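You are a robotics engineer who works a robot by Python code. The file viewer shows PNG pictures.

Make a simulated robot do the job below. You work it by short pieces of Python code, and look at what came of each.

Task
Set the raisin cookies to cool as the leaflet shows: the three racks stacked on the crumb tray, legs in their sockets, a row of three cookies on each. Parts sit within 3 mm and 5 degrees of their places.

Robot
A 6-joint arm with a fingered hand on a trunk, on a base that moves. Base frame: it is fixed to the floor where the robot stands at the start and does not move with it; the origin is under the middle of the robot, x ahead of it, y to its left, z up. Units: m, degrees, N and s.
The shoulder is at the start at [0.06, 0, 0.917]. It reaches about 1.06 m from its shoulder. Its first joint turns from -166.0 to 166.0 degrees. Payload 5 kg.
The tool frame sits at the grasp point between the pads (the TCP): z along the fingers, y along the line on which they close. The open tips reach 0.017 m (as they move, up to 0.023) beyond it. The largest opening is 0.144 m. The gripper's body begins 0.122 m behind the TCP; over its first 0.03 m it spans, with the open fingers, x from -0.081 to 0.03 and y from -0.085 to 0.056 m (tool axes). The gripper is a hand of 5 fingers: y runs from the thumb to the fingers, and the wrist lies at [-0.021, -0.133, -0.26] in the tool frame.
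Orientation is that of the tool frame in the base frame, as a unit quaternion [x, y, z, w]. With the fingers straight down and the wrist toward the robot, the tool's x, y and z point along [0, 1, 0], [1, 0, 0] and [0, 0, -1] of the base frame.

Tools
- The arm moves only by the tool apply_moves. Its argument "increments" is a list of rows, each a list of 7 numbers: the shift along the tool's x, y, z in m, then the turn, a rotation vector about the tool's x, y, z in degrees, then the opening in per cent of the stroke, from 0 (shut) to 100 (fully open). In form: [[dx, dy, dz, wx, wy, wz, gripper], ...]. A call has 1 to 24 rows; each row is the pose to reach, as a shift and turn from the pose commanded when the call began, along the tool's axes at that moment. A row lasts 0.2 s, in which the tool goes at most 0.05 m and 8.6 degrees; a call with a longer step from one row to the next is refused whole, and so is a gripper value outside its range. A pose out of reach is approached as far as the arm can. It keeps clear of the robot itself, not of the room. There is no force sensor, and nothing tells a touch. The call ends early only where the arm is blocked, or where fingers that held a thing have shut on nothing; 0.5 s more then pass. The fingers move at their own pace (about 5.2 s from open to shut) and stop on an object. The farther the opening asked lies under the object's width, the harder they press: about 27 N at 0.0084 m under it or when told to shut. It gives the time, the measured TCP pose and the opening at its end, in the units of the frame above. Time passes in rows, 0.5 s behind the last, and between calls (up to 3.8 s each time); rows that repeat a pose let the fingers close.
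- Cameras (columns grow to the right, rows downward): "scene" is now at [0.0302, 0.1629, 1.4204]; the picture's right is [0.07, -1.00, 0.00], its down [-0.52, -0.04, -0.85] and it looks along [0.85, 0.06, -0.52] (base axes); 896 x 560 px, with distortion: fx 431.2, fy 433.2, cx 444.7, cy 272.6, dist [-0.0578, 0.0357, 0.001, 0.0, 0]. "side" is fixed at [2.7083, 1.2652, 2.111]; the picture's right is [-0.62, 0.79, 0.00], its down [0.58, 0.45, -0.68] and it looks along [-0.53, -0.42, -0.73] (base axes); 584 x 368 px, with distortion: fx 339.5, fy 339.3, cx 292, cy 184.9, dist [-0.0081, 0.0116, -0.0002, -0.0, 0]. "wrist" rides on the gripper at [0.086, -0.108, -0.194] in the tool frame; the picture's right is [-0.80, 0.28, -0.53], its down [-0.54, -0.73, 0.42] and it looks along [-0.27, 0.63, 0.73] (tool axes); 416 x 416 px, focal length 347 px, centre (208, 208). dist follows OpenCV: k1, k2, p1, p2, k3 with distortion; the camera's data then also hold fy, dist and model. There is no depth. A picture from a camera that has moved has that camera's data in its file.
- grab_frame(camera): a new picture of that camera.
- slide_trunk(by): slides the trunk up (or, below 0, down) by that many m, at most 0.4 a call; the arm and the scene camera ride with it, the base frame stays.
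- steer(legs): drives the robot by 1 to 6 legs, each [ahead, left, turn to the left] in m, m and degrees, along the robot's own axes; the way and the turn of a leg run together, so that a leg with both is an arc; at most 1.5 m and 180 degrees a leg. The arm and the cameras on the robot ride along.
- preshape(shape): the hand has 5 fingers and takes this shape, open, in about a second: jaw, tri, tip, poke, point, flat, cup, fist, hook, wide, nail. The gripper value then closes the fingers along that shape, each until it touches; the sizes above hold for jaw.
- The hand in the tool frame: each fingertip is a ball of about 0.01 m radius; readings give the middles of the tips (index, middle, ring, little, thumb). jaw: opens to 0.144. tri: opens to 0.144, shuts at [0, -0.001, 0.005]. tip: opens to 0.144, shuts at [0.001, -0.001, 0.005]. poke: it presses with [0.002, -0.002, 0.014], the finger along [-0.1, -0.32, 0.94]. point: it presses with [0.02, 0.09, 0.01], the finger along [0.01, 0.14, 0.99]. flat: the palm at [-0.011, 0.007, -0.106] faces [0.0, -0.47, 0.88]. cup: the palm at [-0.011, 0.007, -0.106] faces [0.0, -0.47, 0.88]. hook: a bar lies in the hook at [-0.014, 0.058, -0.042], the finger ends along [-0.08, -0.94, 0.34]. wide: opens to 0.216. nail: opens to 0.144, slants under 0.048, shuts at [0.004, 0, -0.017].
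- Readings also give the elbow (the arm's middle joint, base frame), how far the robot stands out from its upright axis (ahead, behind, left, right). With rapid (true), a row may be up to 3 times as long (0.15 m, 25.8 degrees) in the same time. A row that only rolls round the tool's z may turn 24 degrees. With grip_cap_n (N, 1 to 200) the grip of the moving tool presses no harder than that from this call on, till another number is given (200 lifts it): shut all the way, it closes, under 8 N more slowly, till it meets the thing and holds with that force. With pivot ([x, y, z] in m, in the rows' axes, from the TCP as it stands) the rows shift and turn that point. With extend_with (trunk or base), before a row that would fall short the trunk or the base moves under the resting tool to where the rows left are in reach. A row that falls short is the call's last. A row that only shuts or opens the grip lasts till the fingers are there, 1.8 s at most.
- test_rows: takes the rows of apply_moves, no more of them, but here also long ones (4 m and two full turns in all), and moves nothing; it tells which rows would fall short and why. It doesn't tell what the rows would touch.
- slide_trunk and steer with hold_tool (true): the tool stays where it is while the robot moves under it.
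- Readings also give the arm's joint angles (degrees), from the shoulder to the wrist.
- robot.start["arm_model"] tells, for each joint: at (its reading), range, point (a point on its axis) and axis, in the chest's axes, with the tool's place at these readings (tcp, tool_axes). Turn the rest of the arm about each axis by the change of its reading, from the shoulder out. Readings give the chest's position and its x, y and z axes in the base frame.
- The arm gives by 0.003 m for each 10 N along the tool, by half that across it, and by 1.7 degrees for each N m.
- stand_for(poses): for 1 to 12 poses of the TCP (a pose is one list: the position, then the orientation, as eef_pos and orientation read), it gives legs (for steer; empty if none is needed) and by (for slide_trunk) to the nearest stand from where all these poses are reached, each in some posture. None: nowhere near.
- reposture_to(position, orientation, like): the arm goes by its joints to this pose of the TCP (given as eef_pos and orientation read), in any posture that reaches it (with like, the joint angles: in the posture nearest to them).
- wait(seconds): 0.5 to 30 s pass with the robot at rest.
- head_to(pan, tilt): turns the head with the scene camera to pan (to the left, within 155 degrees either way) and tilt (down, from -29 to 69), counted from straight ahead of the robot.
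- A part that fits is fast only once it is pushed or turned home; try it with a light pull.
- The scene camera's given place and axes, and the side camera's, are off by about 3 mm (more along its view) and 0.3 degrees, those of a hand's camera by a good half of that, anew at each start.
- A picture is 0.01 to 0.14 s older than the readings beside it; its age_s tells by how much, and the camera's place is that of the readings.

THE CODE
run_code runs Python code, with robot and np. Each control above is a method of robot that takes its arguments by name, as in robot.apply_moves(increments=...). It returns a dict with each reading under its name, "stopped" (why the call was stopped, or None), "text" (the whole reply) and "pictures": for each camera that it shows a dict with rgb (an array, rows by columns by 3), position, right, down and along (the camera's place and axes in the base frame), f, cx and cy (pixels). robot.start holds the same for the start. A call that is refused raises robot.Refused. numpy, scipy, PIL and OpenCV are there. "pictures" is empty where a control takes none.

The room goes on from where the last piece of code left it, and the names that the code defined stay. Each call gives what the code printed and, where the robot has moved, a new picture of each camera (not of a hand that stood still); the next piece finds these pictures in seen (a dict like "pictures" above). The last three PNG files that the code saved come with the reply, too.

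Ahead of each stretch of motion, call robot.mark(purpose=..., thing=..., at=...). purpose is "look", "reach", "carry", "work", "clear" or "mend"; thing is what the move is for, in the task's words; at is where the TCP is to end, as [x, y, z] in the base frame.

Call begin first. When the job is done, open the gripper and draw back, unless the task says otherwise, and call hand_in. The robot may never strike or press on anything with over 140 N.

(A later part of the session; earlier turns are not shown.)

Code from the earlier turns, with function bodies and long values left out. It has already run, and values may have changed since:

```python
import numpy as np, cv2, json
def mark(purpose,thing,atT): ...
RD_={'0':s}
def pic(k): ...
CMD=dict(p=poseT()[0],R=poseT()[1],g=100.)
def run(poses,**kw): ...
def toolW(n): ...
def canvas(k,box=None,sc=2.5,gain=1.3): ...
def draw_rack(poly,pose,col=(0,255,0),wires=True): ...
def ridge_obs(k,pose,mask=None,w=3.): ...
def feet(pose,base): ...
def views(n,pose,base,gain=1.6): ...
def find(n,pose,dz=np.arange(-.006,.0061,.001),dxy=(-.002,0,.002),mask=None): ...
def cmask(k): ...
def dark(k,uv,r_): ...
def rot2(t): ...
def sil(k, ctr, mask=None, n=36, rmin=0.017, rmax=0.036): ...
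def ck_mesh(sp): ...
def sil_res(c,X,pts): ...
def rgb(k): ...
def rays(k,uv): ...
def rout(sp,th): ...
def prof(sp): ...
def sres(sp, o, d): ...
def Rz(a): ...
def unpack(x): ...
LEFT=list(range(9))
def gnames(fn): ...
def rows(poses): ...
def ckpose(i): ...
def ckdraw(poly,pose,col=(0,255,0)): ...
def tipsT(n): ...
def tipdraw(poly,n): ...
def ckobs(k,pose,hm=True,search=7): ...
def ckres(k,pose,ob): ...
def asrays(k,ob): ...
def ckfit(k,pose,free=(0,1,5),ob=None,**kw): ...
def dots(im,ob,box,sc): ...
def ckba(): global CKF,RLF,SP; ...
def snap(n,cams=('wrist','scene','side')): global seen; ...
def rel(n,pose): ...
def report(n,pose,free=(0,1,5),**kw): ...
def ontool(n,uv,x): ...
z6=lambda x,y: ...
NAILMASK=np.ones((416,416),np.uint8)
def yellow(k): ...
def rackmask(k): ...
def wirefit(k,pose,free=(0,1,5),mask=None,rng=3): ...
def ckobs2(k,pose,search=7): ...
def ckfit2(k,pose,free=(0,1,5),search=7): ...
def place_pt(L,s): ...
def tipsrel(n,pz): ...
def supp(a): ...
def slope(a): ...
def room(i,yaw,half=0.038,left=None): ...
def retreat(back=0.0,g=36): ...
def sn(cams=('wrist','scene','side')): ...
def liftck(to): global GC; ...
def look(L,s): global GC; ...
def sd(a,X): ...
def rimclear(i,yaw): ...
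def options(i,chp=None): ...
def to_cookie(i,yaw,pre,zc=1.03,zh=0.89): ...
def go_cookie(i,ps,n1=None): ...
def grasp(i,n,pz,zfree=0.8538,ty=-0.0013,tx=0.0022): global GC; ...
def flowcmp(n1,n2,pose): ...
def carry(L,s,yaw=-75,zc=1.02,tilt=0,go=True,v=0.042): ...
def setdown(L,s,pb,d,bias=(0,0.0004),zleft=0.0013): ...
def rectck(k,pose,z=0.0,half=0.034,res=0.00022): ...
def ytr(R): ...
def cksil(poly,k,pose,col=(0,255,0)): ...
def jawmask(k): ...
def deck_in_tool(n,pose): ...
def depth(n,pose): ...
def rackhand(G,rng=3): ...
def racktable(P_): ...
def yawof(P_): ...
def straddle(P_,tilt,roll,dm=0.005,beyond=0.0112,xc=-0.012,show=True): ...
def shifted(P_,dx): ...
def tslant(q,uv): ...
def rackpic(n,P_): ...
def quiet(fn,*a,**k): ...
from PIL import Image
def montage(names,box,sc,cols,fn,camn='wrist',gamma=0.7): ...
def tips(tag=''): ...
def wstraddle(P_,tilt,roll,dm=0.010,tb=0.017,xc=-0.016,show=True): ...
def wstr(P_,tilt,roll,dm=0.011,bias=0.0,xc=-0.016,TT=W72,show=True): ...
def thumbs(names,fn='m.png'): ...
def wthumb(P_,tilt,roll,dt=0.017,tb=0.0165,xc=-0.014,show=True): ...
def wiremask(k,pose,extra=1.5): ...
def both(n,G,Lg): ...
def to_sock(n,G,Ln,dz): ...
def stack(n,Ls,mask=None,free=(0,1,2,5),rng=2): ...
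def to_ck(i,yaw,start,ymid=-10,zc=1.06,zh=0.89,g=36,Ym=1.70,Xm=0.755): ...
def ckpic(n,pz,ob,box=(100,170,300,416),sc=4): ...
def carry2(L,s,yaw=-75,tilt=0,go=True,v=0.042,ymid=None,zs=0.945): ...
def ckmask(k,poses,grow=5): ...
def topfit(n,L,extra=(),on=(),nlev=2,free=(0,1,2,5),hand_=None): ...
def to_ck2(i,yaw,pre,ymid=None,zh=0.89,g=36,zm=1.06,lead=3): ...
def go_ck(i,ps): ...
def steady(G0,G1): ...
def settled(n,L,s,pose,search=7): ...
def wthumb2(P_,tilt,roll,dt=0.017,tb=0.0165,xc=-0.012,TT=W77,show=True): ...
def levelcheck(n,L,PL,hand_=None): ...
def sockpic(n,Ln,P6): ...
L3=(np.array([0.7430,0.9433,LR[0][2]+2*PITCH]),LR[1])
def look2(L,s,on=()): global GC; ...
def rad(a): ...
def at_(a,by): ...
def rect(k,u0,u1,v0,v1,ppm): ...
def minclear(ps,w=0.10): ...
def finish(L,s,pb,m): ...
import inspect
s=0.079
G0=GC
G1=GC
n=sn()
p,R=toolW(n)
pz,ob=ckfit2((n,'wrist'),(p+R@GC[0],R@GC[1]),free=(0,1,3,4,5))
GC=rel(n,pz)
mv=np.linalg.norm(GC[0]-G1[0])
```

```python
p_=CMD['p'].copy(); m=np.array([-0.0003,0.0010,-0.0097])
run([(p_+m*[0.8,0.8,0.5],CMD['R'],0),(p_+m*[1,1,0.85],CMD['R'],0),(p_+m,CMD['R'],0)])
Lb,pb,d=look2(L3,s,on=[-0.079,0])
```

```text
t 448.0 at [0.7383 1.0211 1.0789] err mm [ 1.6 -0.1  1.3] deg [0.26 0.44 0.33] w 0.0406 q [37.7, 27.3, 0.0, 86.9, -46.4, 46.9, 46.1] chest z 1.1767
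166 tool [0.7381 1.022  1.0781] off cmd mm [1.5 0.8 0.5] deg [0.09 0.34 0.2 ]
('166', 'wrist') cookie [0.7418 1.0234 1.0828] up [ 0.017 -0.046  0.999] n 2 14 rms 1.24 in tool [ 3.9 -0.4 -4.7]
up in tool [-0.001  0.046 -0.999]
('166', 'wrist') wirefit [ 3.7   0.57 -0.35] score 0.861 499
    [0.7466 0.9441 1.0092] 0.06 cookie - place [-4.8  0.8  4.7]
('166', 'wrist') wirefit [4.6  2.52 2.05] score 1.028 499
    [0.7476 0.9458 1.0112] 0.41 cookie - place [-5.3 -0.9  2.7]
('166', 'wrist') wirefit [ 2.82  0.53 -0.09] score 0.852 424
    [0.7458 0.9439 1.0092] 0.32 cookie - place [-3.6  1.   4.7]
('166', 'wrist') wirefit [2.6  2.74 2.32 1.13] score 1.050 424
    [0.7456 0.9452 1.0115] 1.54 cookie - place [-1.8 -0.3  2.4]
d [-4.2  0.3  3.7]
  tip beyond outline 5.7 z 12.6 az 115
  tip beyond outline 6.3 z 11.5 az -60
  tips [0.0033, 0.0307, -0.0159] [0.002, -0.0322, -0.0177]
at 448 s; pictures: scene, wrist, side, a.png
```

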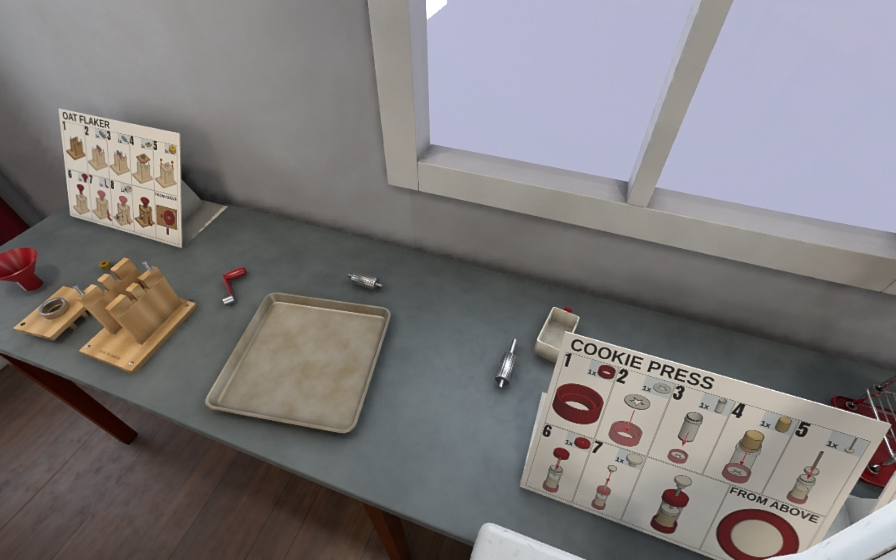

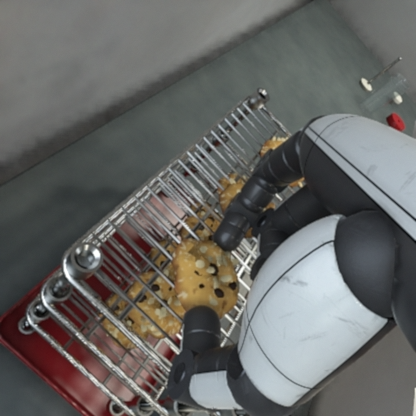

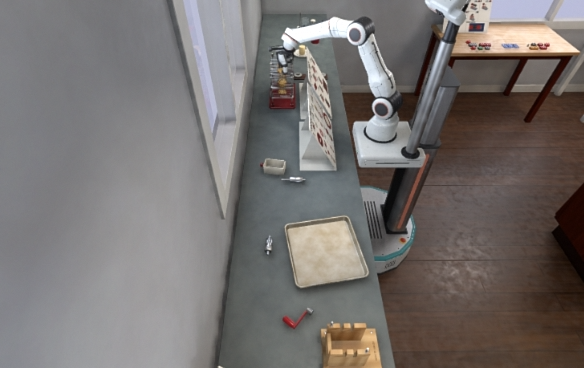

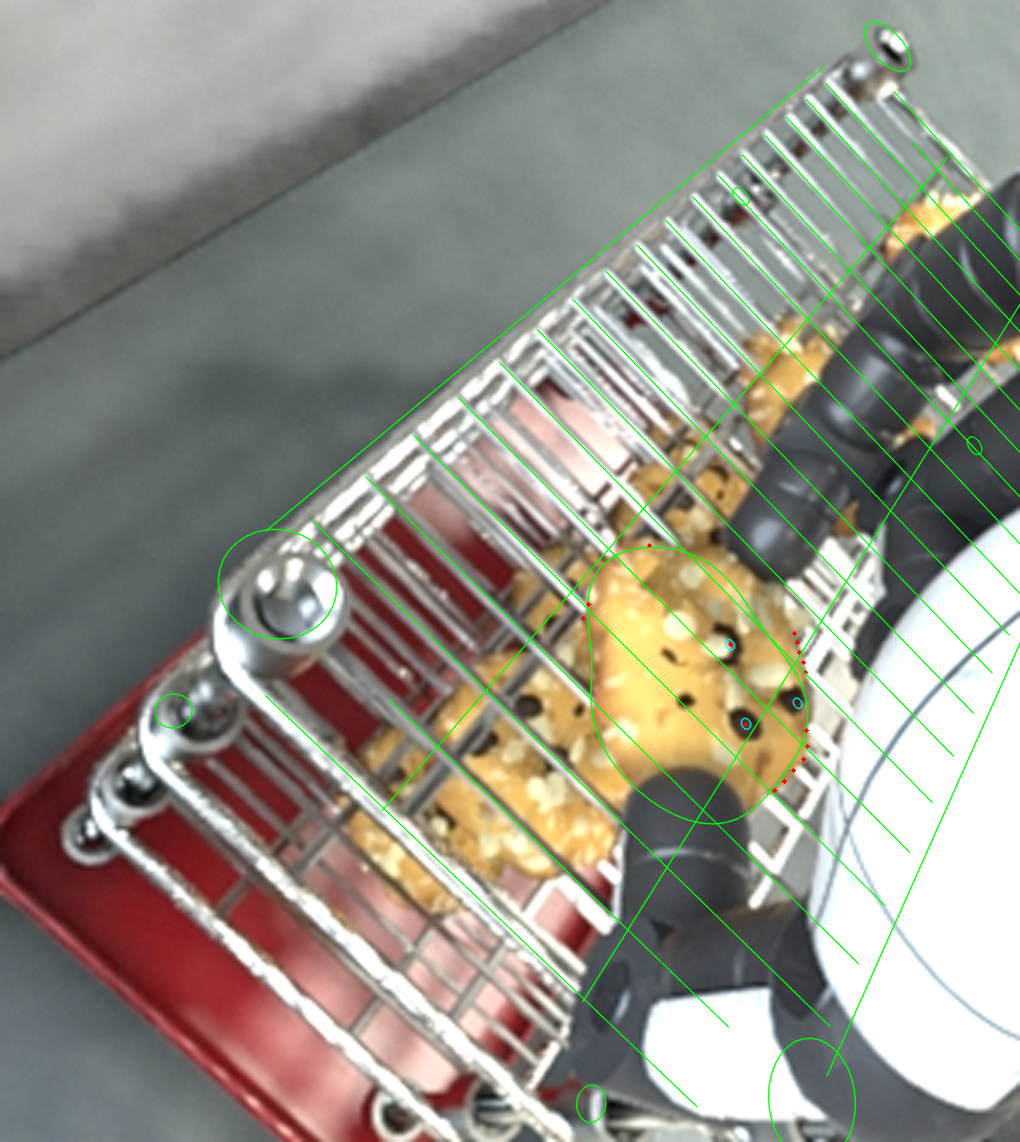

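```python
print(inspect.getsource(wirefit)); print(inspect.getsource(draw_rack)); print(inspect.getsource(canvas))
k=('166','wrist')
ims=[]
for dx,dy,dz in [(0,0.0007,0),(0,0.0015,0.001),(0,0.0025,0.002)]:
    Lq=(L3[0]+[dx,dy,dz],L3[1])
    Lq=wirefit(k,Lq,free=(1,),rng=0.5)
    print(Lq[0],np.round((pb[0]-place_pt(Lq,s))*1e3,1))
    im,poly=canvas(k,(40,200,200,340),4,1.3); draw_rack(poly,Lq); 
    im2,poly=canvas(k,(140,80,300,220),4,1.3); draw_rack(poly,Lq); ims.append(np.vstack([im2,im]))
Image.fromarray(np.hstack(ims)).save('a.png')
```

```text
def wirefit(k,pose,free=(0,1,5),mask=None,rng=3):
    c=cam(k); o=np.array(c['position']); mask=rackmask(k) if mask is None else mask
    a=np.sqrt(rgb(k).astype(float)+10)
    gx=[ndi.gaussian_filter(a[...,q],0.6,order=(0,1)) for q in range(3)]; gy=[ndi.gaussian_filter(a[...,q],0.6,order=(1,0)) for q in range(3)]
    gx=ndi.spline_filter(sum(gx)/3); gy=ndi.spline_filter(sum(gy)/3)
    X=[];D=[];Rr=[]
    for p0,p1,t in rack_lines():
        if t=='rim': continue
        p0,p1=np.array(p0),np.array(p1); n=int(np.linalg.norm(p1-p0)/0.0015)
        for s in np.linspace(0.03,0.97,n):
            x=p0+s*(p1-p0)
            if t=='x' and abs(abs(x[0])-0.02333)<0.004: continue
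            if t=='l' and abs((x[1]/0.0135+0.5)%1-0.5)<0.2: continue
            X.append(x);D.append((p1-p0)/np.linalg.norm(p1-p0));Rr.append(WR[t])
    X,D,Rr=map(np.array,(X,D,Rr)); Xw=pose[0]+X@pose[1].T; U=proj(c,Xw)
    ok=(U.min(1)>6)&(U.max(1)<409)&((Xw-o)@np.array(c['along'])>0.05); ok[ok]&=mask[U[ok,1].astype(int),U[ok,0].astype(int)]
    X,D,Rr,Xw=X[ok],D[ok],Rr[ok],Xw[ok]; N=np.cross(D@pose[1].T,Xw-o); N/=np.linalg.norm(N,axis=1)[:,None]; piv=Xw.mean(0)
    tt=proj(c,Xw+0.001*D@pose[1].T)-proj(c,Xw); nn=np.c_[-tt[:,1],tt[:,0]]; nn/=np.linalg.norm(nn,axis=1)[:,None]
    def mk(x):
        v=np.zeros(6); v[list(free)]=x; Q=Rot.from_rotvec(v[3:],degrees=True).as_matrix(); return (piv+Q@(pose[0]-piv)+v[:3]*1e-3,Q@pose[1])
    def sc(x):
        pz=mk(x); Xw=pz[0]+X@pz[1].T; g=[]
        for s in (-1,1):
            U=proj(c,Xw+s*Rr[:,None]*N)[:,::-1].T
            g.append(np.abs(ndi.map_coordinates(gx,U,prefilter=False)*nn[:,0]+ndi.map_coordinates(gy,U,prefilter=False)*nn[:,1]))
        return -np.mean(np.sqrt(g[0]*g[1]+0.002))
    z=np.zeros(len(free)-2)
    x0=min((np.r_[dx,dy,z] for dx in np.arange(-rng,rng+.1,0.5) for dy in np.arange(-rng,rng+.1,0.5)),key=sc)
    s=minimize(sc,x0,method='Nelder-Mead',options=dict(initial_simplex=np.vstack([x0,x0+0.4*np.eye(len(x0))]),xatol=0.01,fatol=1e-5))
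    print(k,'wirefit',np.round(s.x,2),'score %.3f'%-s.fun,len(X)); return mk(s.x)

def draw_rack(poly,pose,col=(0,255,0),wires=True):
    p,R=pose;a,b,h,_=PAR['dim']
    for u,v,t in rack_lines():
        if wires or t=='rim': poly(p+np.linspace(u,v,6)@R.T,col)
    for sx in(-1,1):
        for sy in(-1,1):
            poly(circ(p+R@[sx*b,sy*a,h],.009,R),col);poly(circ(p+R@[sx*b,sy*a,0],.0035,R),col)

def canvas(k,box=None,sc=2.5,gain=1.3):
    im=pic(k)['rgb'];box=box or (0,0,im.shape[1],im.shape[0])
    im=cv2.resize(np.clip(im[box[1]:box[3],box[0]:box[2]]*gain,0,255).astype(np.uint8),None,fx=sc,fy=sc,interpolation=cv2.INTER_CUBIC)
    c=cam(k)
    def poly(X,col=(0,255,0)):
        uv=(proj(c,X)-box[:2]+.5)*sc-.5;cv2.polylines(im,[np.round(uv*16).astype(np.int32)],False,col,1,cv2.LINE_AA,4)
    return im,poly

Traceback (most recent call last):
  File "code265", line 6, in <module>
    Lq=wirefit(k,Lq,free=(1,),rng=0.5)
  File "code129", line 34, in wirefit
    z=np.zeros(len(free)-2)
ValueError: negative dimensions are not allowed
at 448 s; pictures: none, as the robot has not moved
```

```python
ims=[]
for dx,dy,dz in [(0,0.0006,0),(0,0.0015,0.001),(0.0005,0.0025,0.002)]:
    Lq=(L3[0]+[dx,dy,dz],L3[1])
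    print(Lq[0],np.round((pb[0]-place_pt(Lq,s))*1e3,1))
    im,poly=canvas(k,(40,200,200,340),4,1.2); draw_rack(poly,Lq); 
    im2,poly=canvas(k,(140,80,300,220),4,1.2); draw_rack(poly,Lq); ims.append(np.vstack([im2,im]))
Image.fromarray(np.hstack(ims)).save('a.png')
```

```text
[0.743  0.9439 1.0092] [-0.7  1.   4.7]
[0.743  0.9448 1.0102] [-0.7  0.1  3.7]
[0.7435 0.9458 1.0112] [-1.2 -0.9  2.7]
at 448 s; pictures: a.png
```

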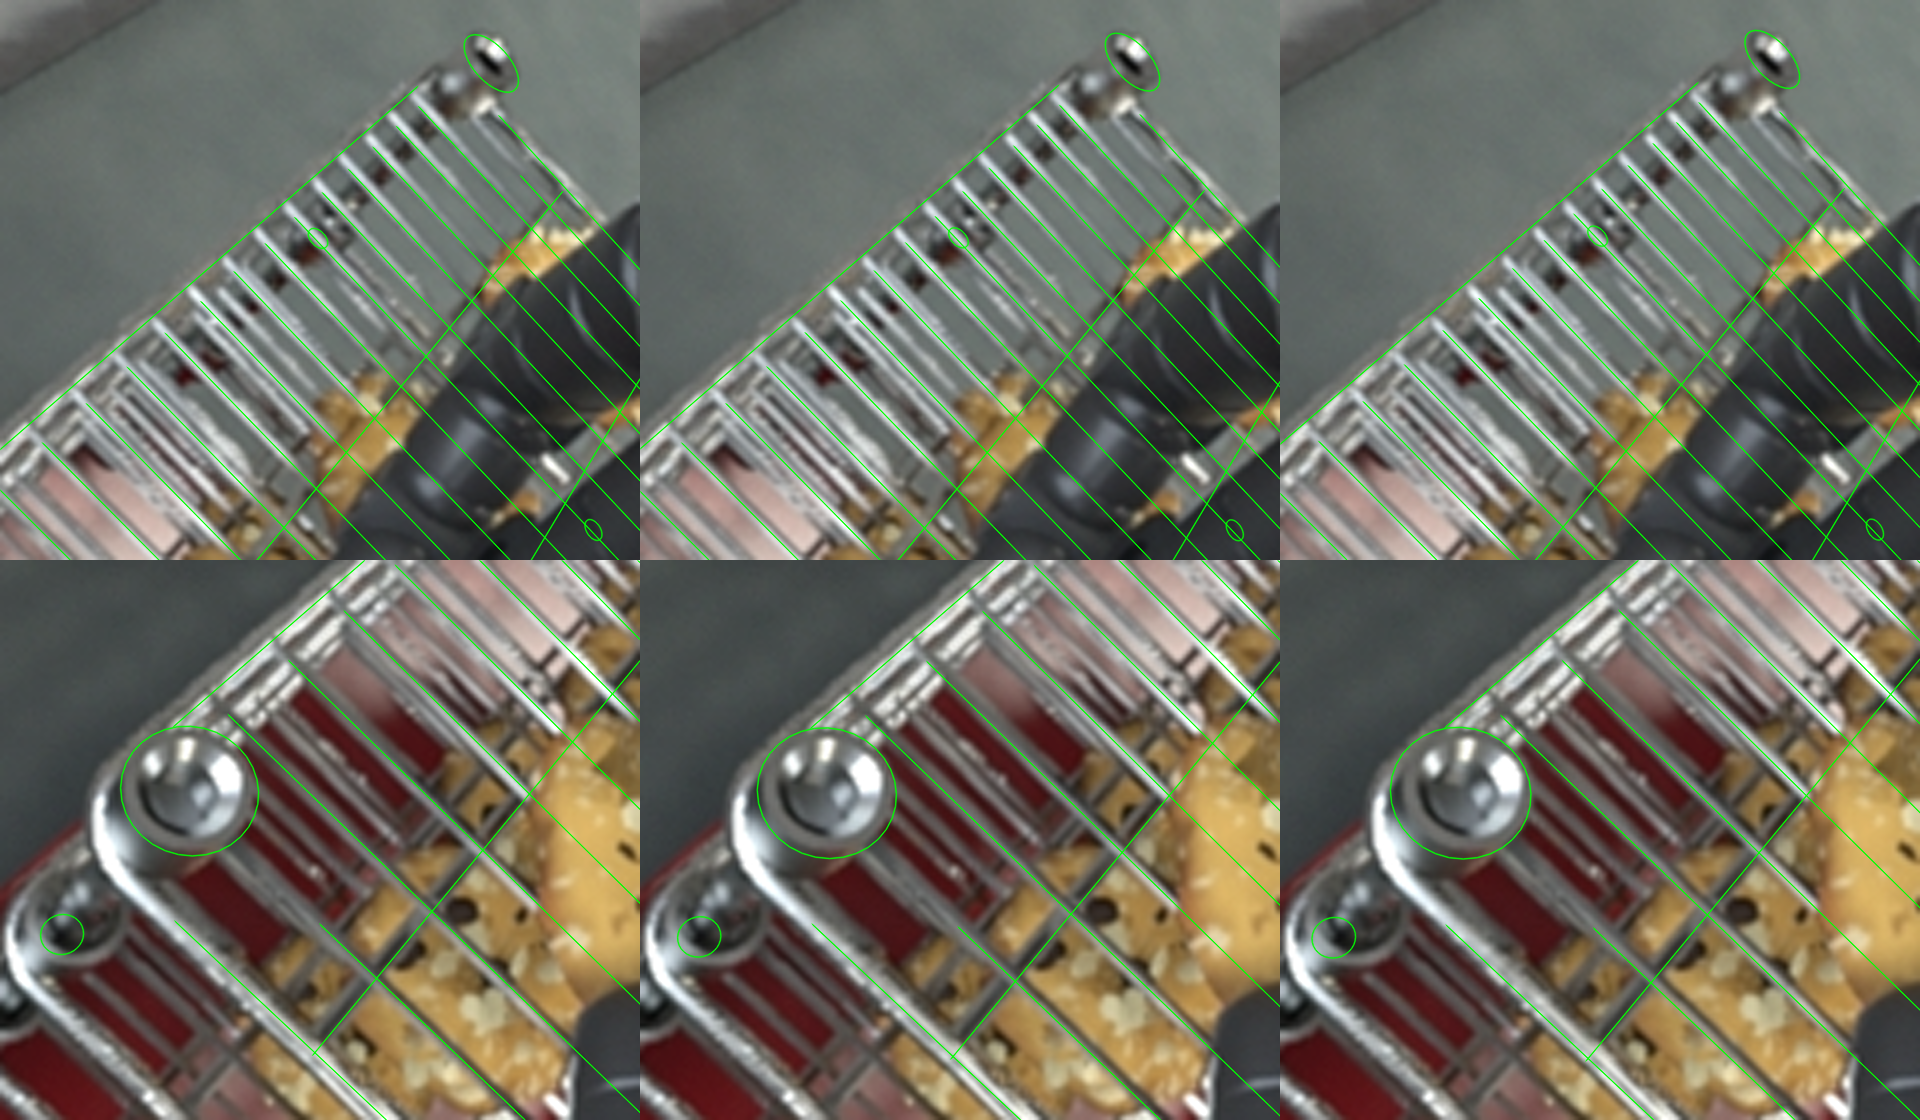

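```python
Lb,pb=finish(L3,s,pb,np.array([0,0.0001,-0.0019]))
```

```text
t 448.5 at [0.7388 1.022  1.0765] err mm [2.2 0.6 0.8] deg [0.16 0.38 0.33] w 0.0406 q [37.7, 27.3, 0.0, 87.3, -46.5, 46.5, 46.5] chest z 1.1767
open to 34.87889273356401
t 449.8 at [0.7388 1.022  1.0766] err mm [2.2 0.6 0.9] deg [0.26 0.44 0.33] w 0.0504 q [37.7, 27.3, 0.0, 87.2, -46.5, 46.6, 46.5] chest z 1.1767
167 tool [0.7377 1.0228 1.0767] off cmd mm [1.1 1.4 0.9] deg [0.12 0.3  0.13]
('167', 'wrist') wirefit [ 6.24 -0.45  0.68] score 0.798 426
('167', 'wrist') wirefit [-0.87  3.48  2.95] score 1.018 518
('167', 'wrist') cookie [0.7441 1.0269 1.081 ] up [0. 0. 1.] n 3 20 rms 0.99 in tool [ 7.2 -2.3 -4.3]
cookie - place [-2.8  2.6  0. ] [0.7484 0.9458 1.0121] 1.09
('167', 'wrist') cookie [0.743  1.0248 1.078 ] up [0. 0. 1.] n 3 24 rms 1.31 in tool [ 5.6 -0.6 -1.4]
cookie - place [-4.8  3.9  0. ] [0.7493 0.9423 1.0092] 1.09
  tip beyond outline 13.1 z 12.2 az 108
  tip beyond outline 10.7 z 14.2 az -59
  tips [0.0023, 0.0362, -0.0137] [0.0003, -0.0371, -0.0154]
at 450 s; pictures: scene, wrist, side, a.png
```

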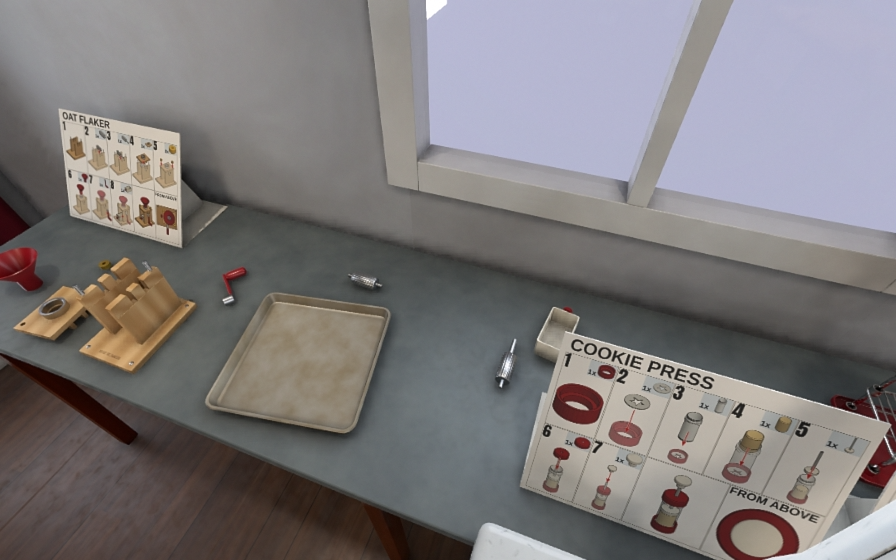

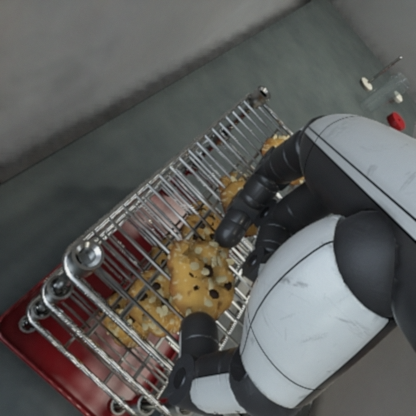

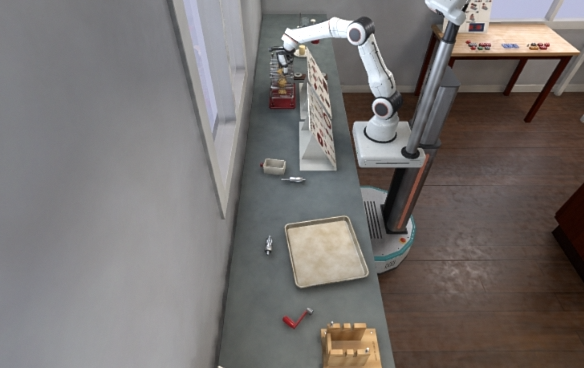

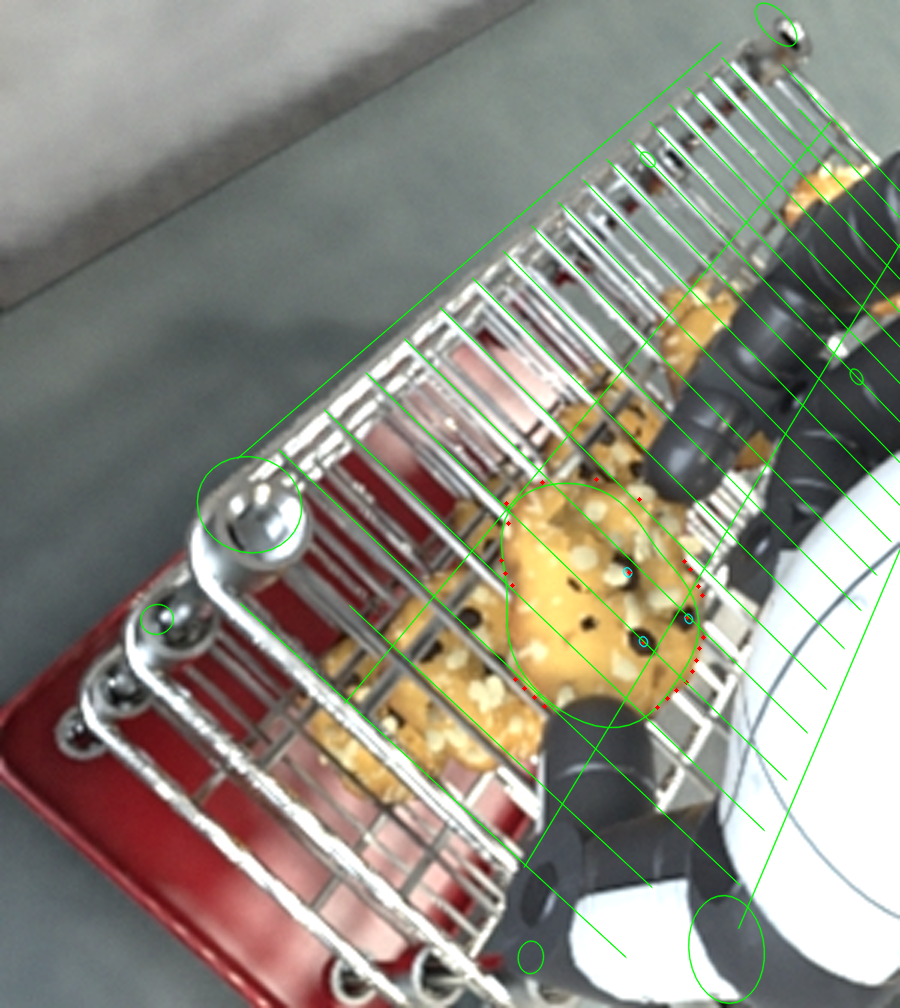

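```python
k=('167','wrist')
m_=(NAILMASK>0)&~ckmask(k,[place_pt(L3,q) for q in (-0.079,0,0.079)],3)
res=[]
for dx in (-0.001,0,0.001):
  for dy,dz in ((0.001,0.0005),(0.002,0.0015),(0.003,0.0025)):
    for mm in (m_,None):
        Lq=wirefit(k,(L3[0]+[dx,dy,dz],L3[1]),free=(0,1,2),mask=mm,rng=0)
        res.append(Lq[0])
print(np.round((np.array(res)-L3[0])*1e3,1))
```

```text
('167', 'wrist') wirefit [0.14 1.72 2.15] score 0.999 484
('167', 'wrist') wirefit [6.99 1.82 2.25] score 1.106 405
('167', 'wrist') wirefit [1.88 0.76 1.18] score 1.050 484
('167', 'wrist') wirefit [7.07 0.96 1.35] score 1.108 411
('167', 'wrist') wirefit [ 1.88 -0.25  0.18] score 1.052 483
('167', 'wrist') wirefit [ 0.39 -0.19  0.23] score 1.025 414
('167', 'wrist') wirefit [0.87 1.76 2.19] score 1.038 494
('167', 'wrist') wirefit [1.03 1.82 2.25] score 1.063 426
('167', 'wrist') wirefit [0.87 0.76 1.19] score 1.038 494
('167', 'wrist') wirefit [1.74 0.81 1.24] score 1.071 426
('167', 'wrist') wirefit [ 0.87 -0.24  0.19] score 1.038 493
('167', 'wrist') wirefit [ 1.67 -0.15  0.27] score 1.051 432
('167', 'wrist') wirefit [-0.13  1.76  2.19] score 1.036 501
('167', 'wrist') wirefit [4.87 1.86 2.27] score 1.086 431
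('167', 'wrist') wirefit [-0.14  0.77  1.2 ] score 1.035 503
('167', 'wrist') wirefit [0.71 0.8  1.23] score 1.063 436
('167', 'wrist') wirefit [-0.2  -0.28  0.15] score 1.035 501
('167', 'wrist') wirefit [-0.25 -0.2   0.23] score 1.043 443
[[-0.9  2.7  2.7]
 [ 6.   2.8  2.8]
 [ 0.9  2.8  2.7]
 [ 6.1  3.   2.8]
 [ 0.9  2.7  2.7]
 [-0.6  2.8  2.7]
 [ 0.9  2.8  2.7]
 [ 1.   2.8  2.7]
 [ 0.9  2.8  2.7]
 [ 1.7  2.8  2.7]
 [ 0.9  2.8  2.7]
 [ 1.7  2.8  2.8]
 [ 0.9  2.8  2.7]
 [ 5.9  2.9  2.8]
 [ 0.9  2.8  2.7]
 [ 1.7  2.8  2.7]
 [ 0.8  2.7  2.7]
 [ 0.8  2.8  2.7]]
at 450 s; pictures: none, as the robot has not moved
```

```python
ims=[]
for dx in (-0.0005,0.0003,0.0011):
    Lq=(L3[0]+[dx,0.0028,0.0027],L3[1]); t=place_pt(Lq,s)
    pq,ob=ckfit2(k,(np.r_[pb[0][:2],t[2]],pb[1]),search=5)
    print(Lq[0],np.round((pq[0]-t)*1e3,1))
    im,poly=canvas(k,(40,200,200,340),4,1.5); draw_rack(poly,Lq); 
    im2,poly=canvas(k,(140,75,300,215),4,1.5); draw_rack(poly,Lq); ims.append(np.vstack([im2,im]))
Image.fromarray(np.hstack(ims)).save('a.png')
im,poly=canvas(k,(150,220,270,340),8,1.5); ckdraw(poly,pq); dots(im,ob,(150,220,270,340),8); ckdraw(poly,(t,pq[1])) if False else None
im0,_=canvas(k,(150,220,270,340),8,1.5)
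Image.fromarray(np.hstack([im0,im])).save('b.png')
tipsrel(167,pq) if 167 in RD_ else tipsrel('167',pq)
```

```text
('167', 'wrist') cookie [0.744  1.0267 1.0807] up [0. 0. 1.] n 3 20 rms 0.99 in tool [ 7.1 -2.2 -4.1]
[0.7425 0.9461 1.0119] [2.  2.1 0. ]
('167', 'wrist') cookie [0.744  1.0267 1.0807] up [0. 0. 1.] n 3 20 rms 0.99 in tool [ 7.1 -2.2 -4.1]
[0.7433 0.9461 1.0119] [1.2 2.1 0. ]
('167', 'wrist') cookie [0.744  1.0267 1.0807] up [0. 0. 1.] n 3 20 rms 0.99 in tool [ 7.1 -2.2 -4.1]
[0.7441 0.9461 1.0119] [0.4 2.1 0. ]
  tip beyond outline 15.2 z 9.5 az 105
  tip beyond outline 9.3 z 11.5 az -57
  tips [0.0023, 0.0362, -0.0137] [0.0003, -0.0371, -0.0154]
at 450 s; pictures: a.png, b.png
```

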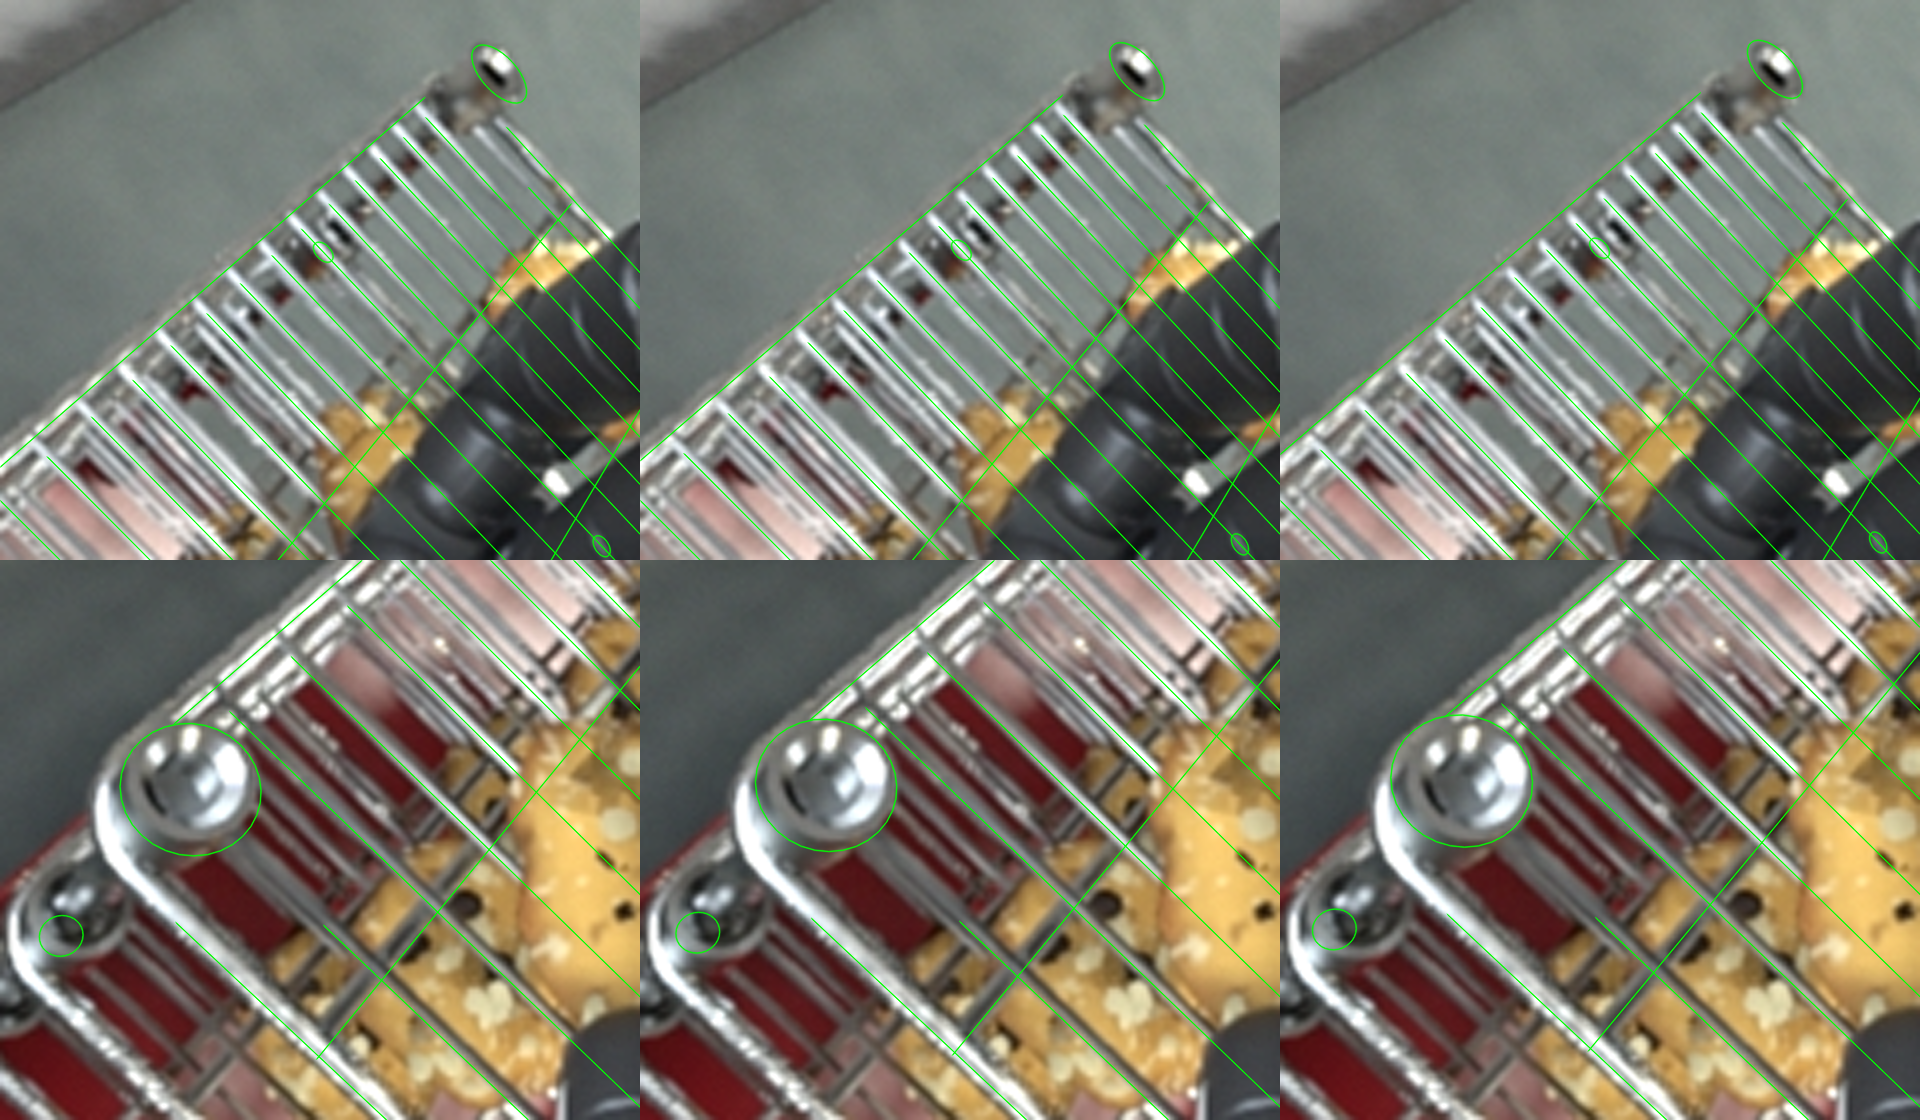

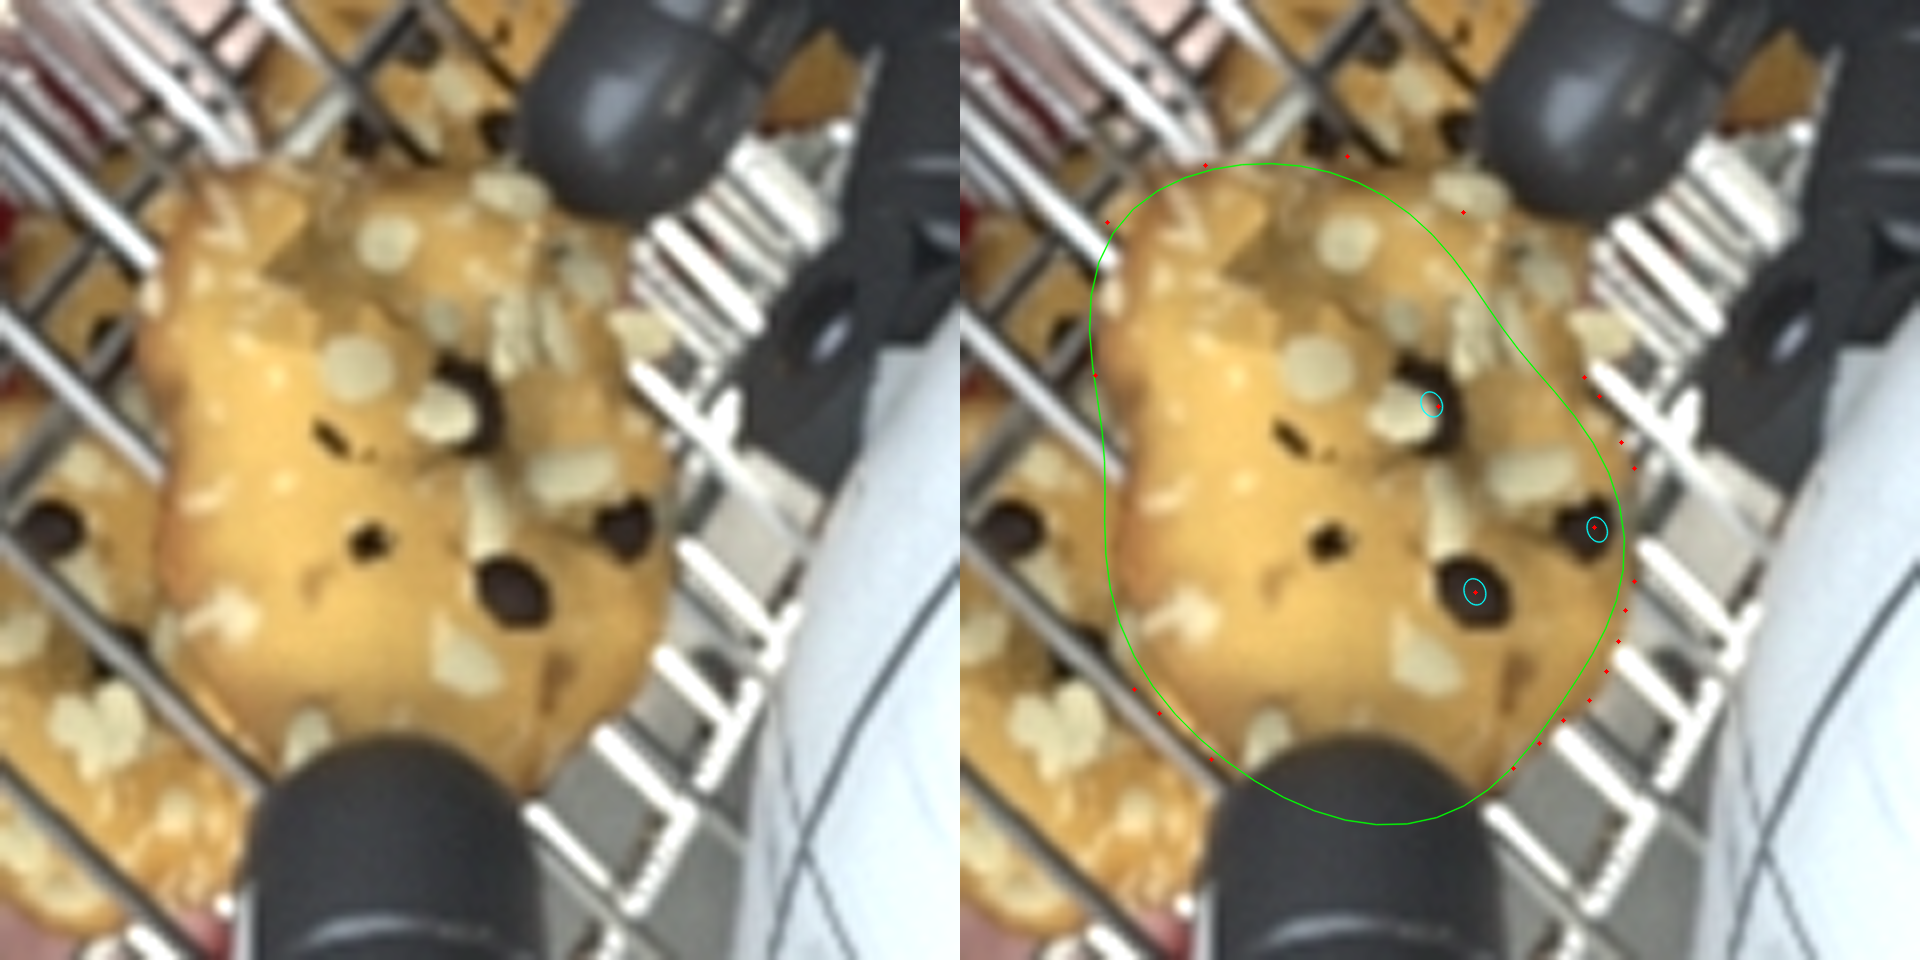

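```python
def settled3(n,s,pb,on=(-0.079,0,0.079),show=True):
    k=(n,'wrist'); m_=(NAILMASK>0)&~ckmask(k,[place_pt(L3,q) for q in on],3); res=[]
    import io,contextlib
    with contextlib.redirect_stdout(io.StringIO()):
        for dx in (-0.001,0,0.001):
            for dy,dz in ((0.001,0.0005),(0.0028,0.0025)):
                res.append(wirefit(k,(L3[0]+[dx,dy,dz],L3[1]),free=(0,1,2),mask=m_,rng=0)[0])
    res=np.array(res); print(np.round((res-L3[0])*1e3,1).T)
    Lq=(np.median(res,0),L3[1]); t=place_pt(Lq,s)
    pq,ob=ckfit2(k,(np.r_[pb[0][:2],t[2]],pb[1]),search=6); print('cookie - place',np.round((pq[0]-t)*1e3,1)); tipsrel(n,pq)
    im,poly=canvas(k,(0,70,300,416),3.4,1.5); ckdraw(poly,pq); dots(im,ob,(0,70,300,416),3.4); draw_rack(poly,Lq); Image.fromarray(im).save('a.png')
    return Lq,pq
pb=pq
p0=CMD['p'].copy(); g_=CMD['g']
mark('mend','raisin cookie',p0+[0,-0.0035,0.002])
run([(p0+[0,0,0.002],CMD['R'],g_),(p0+[0,-0.0014,0.002],CMD['R'],g_),(p0+[0,-0.0024,0.002],CMD['R'],g_)])
n=sn(); Lb,pb=settled3(n,s,pb)
```

```text
t 450.7 at [0.7362 1.0193 1.0775] err mm [-0.4  0.4 -0.2] deg [0.26 0.44 0.33] w 0.0504 q [37.9, 27.5, 0.0, 86.6, -46.2, 46.8, 45.8] chest z 1.1767
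168 tool [0.7378 1.0197 1.0782] off cmd mm [1.2 0.8 0.4] deg [0.18 0.29 0.14]
[[0.5 0.5 0.5 1.4 0.5 3.3]
 [2.3 2.3 2.3 2.3 2.3 2.3]
 [2.1 2.1 2.1 2.1 2.1 2.1]]
('168', 'wrist') cookie [0.7437 1.026  1.0801] up [0. 0. 1.] n 3 19 rms 1.45 in tool [ 7.4 -4.6 -2. ]
cookie - place [0.7 1.9 0. ]
  tip beyond outline 17.5 z 11.6 az 106
  tip beyond outline 5.7 z 14.7 az -54
  tips [0.0023, 0.0362, -0.0137] [0.0006, -0.0359, -0.0165]
at 451 s; pictures: scene, wrist, side, a.png
```

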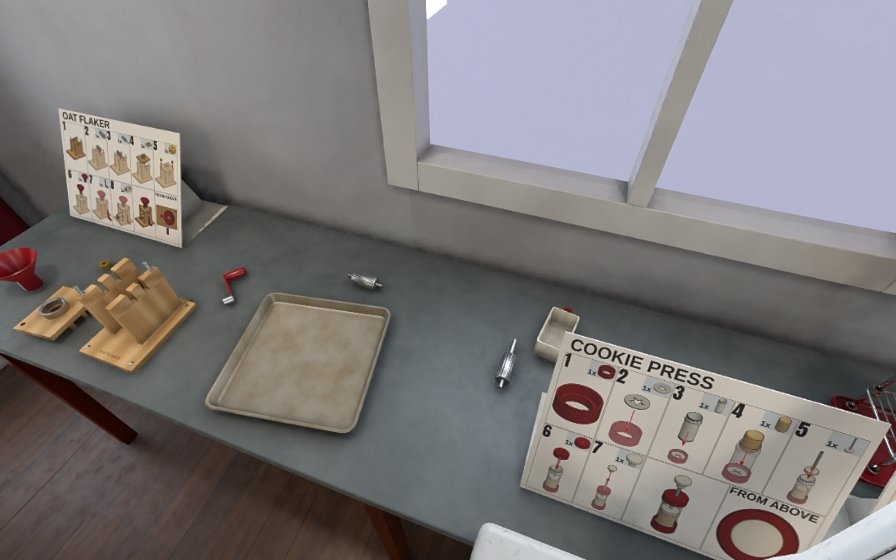

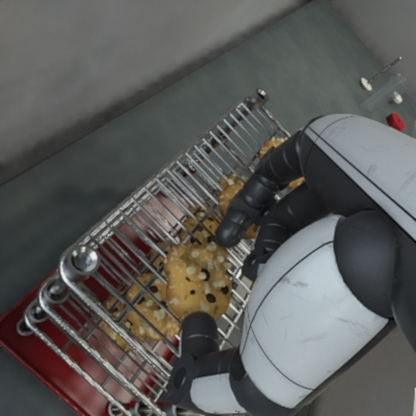

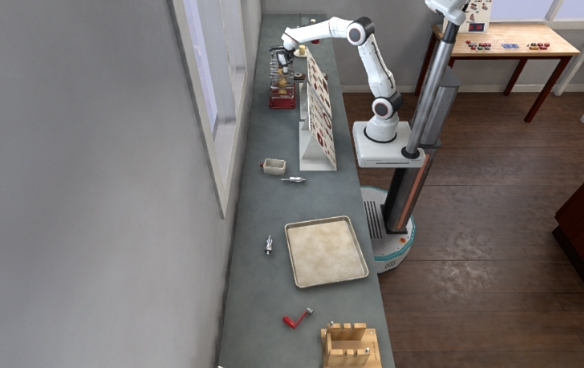

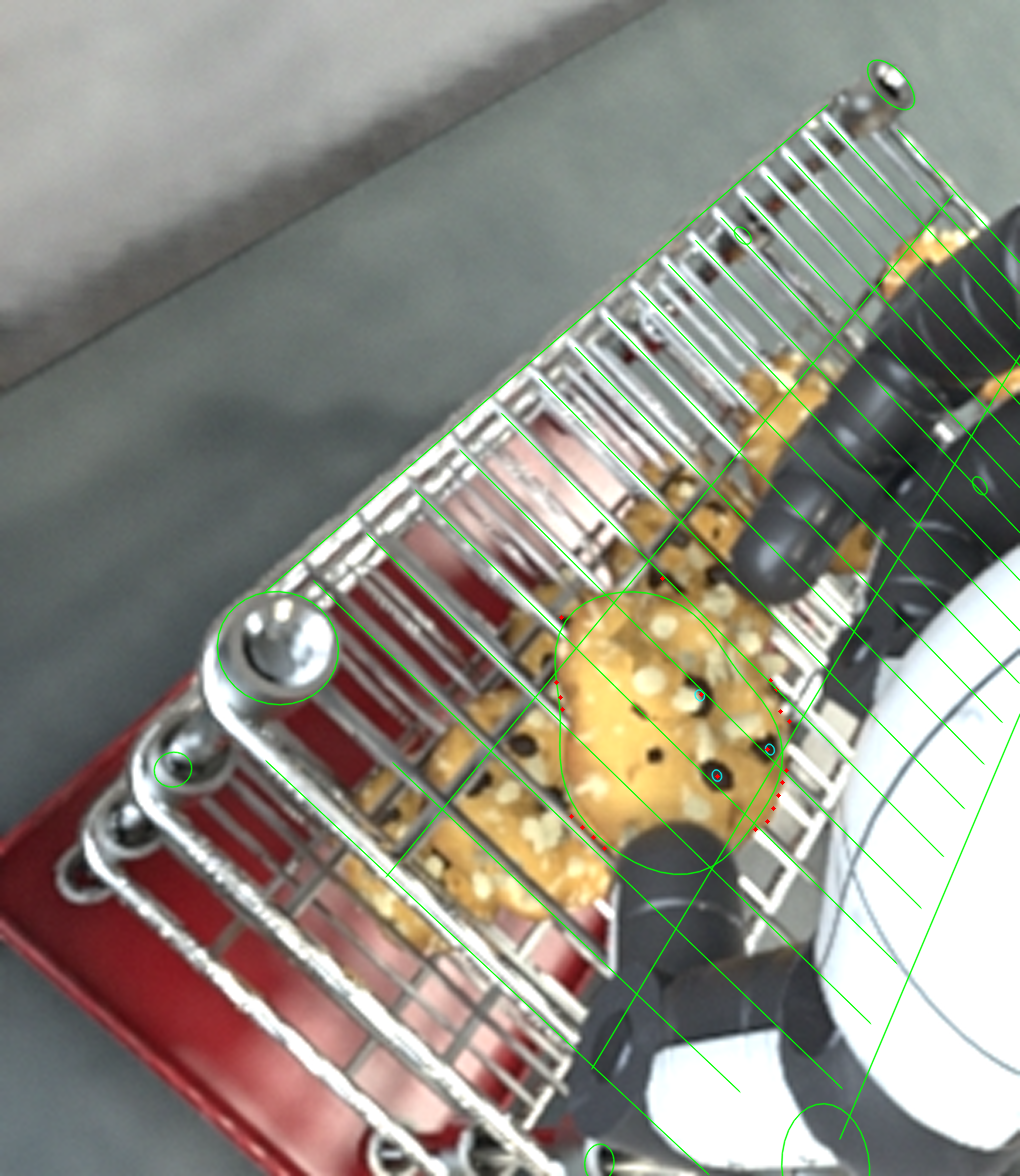

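```python
p0=CMD['p'].copy()
run([(p0+[0,-0.0009,0],CMD['R'],g_),(p0+[0,-0.0017,0],CMD['R'],g_)])
n=sn(); Lb,pb=settled3(n,s,pb)
```

```text
t 451.6 at [0.7379 1.0169 1.0785] err mm [ 1.3 -0.3  0.8] deg [0.26 0.44 0.33] w 0.0504 q [38.1, 27.7, 0.0, 86.3, -46.1, 46.8, 45.6] chest z 1.1768
169 tool [0.7388 1.0172 1.0781] off cmd mm [ 2.2 -0.   0.4] deg [0.27 0.38 0.16]
[[-0.4  1.4  2.2  1.3  1.2  1.4]
 [ 1.5  1.5  1.6  1.5  0.5  1.5]
 [ 1.8  1.8  1.9  1.8  1.   1.8]]
('169', 'wrist') cookie [0.7446 1.0249 1.0799] up [0. 0. 1.] n 3 20 rms 1.56 in tool [ 7.6 -5.9 -1.7]
cookie - place [0.7 1.6 0. ]
  tip beyond outline 19.2 z 11.7 az 104
  tip beyond outline 4.4 z 15.0 az -56
  tips [0.0023, 0.0362, -0.0137] [0.0006, -0.0359, -0.0165]
at 452 s; pictures: scene, wrist, side, a.png
```

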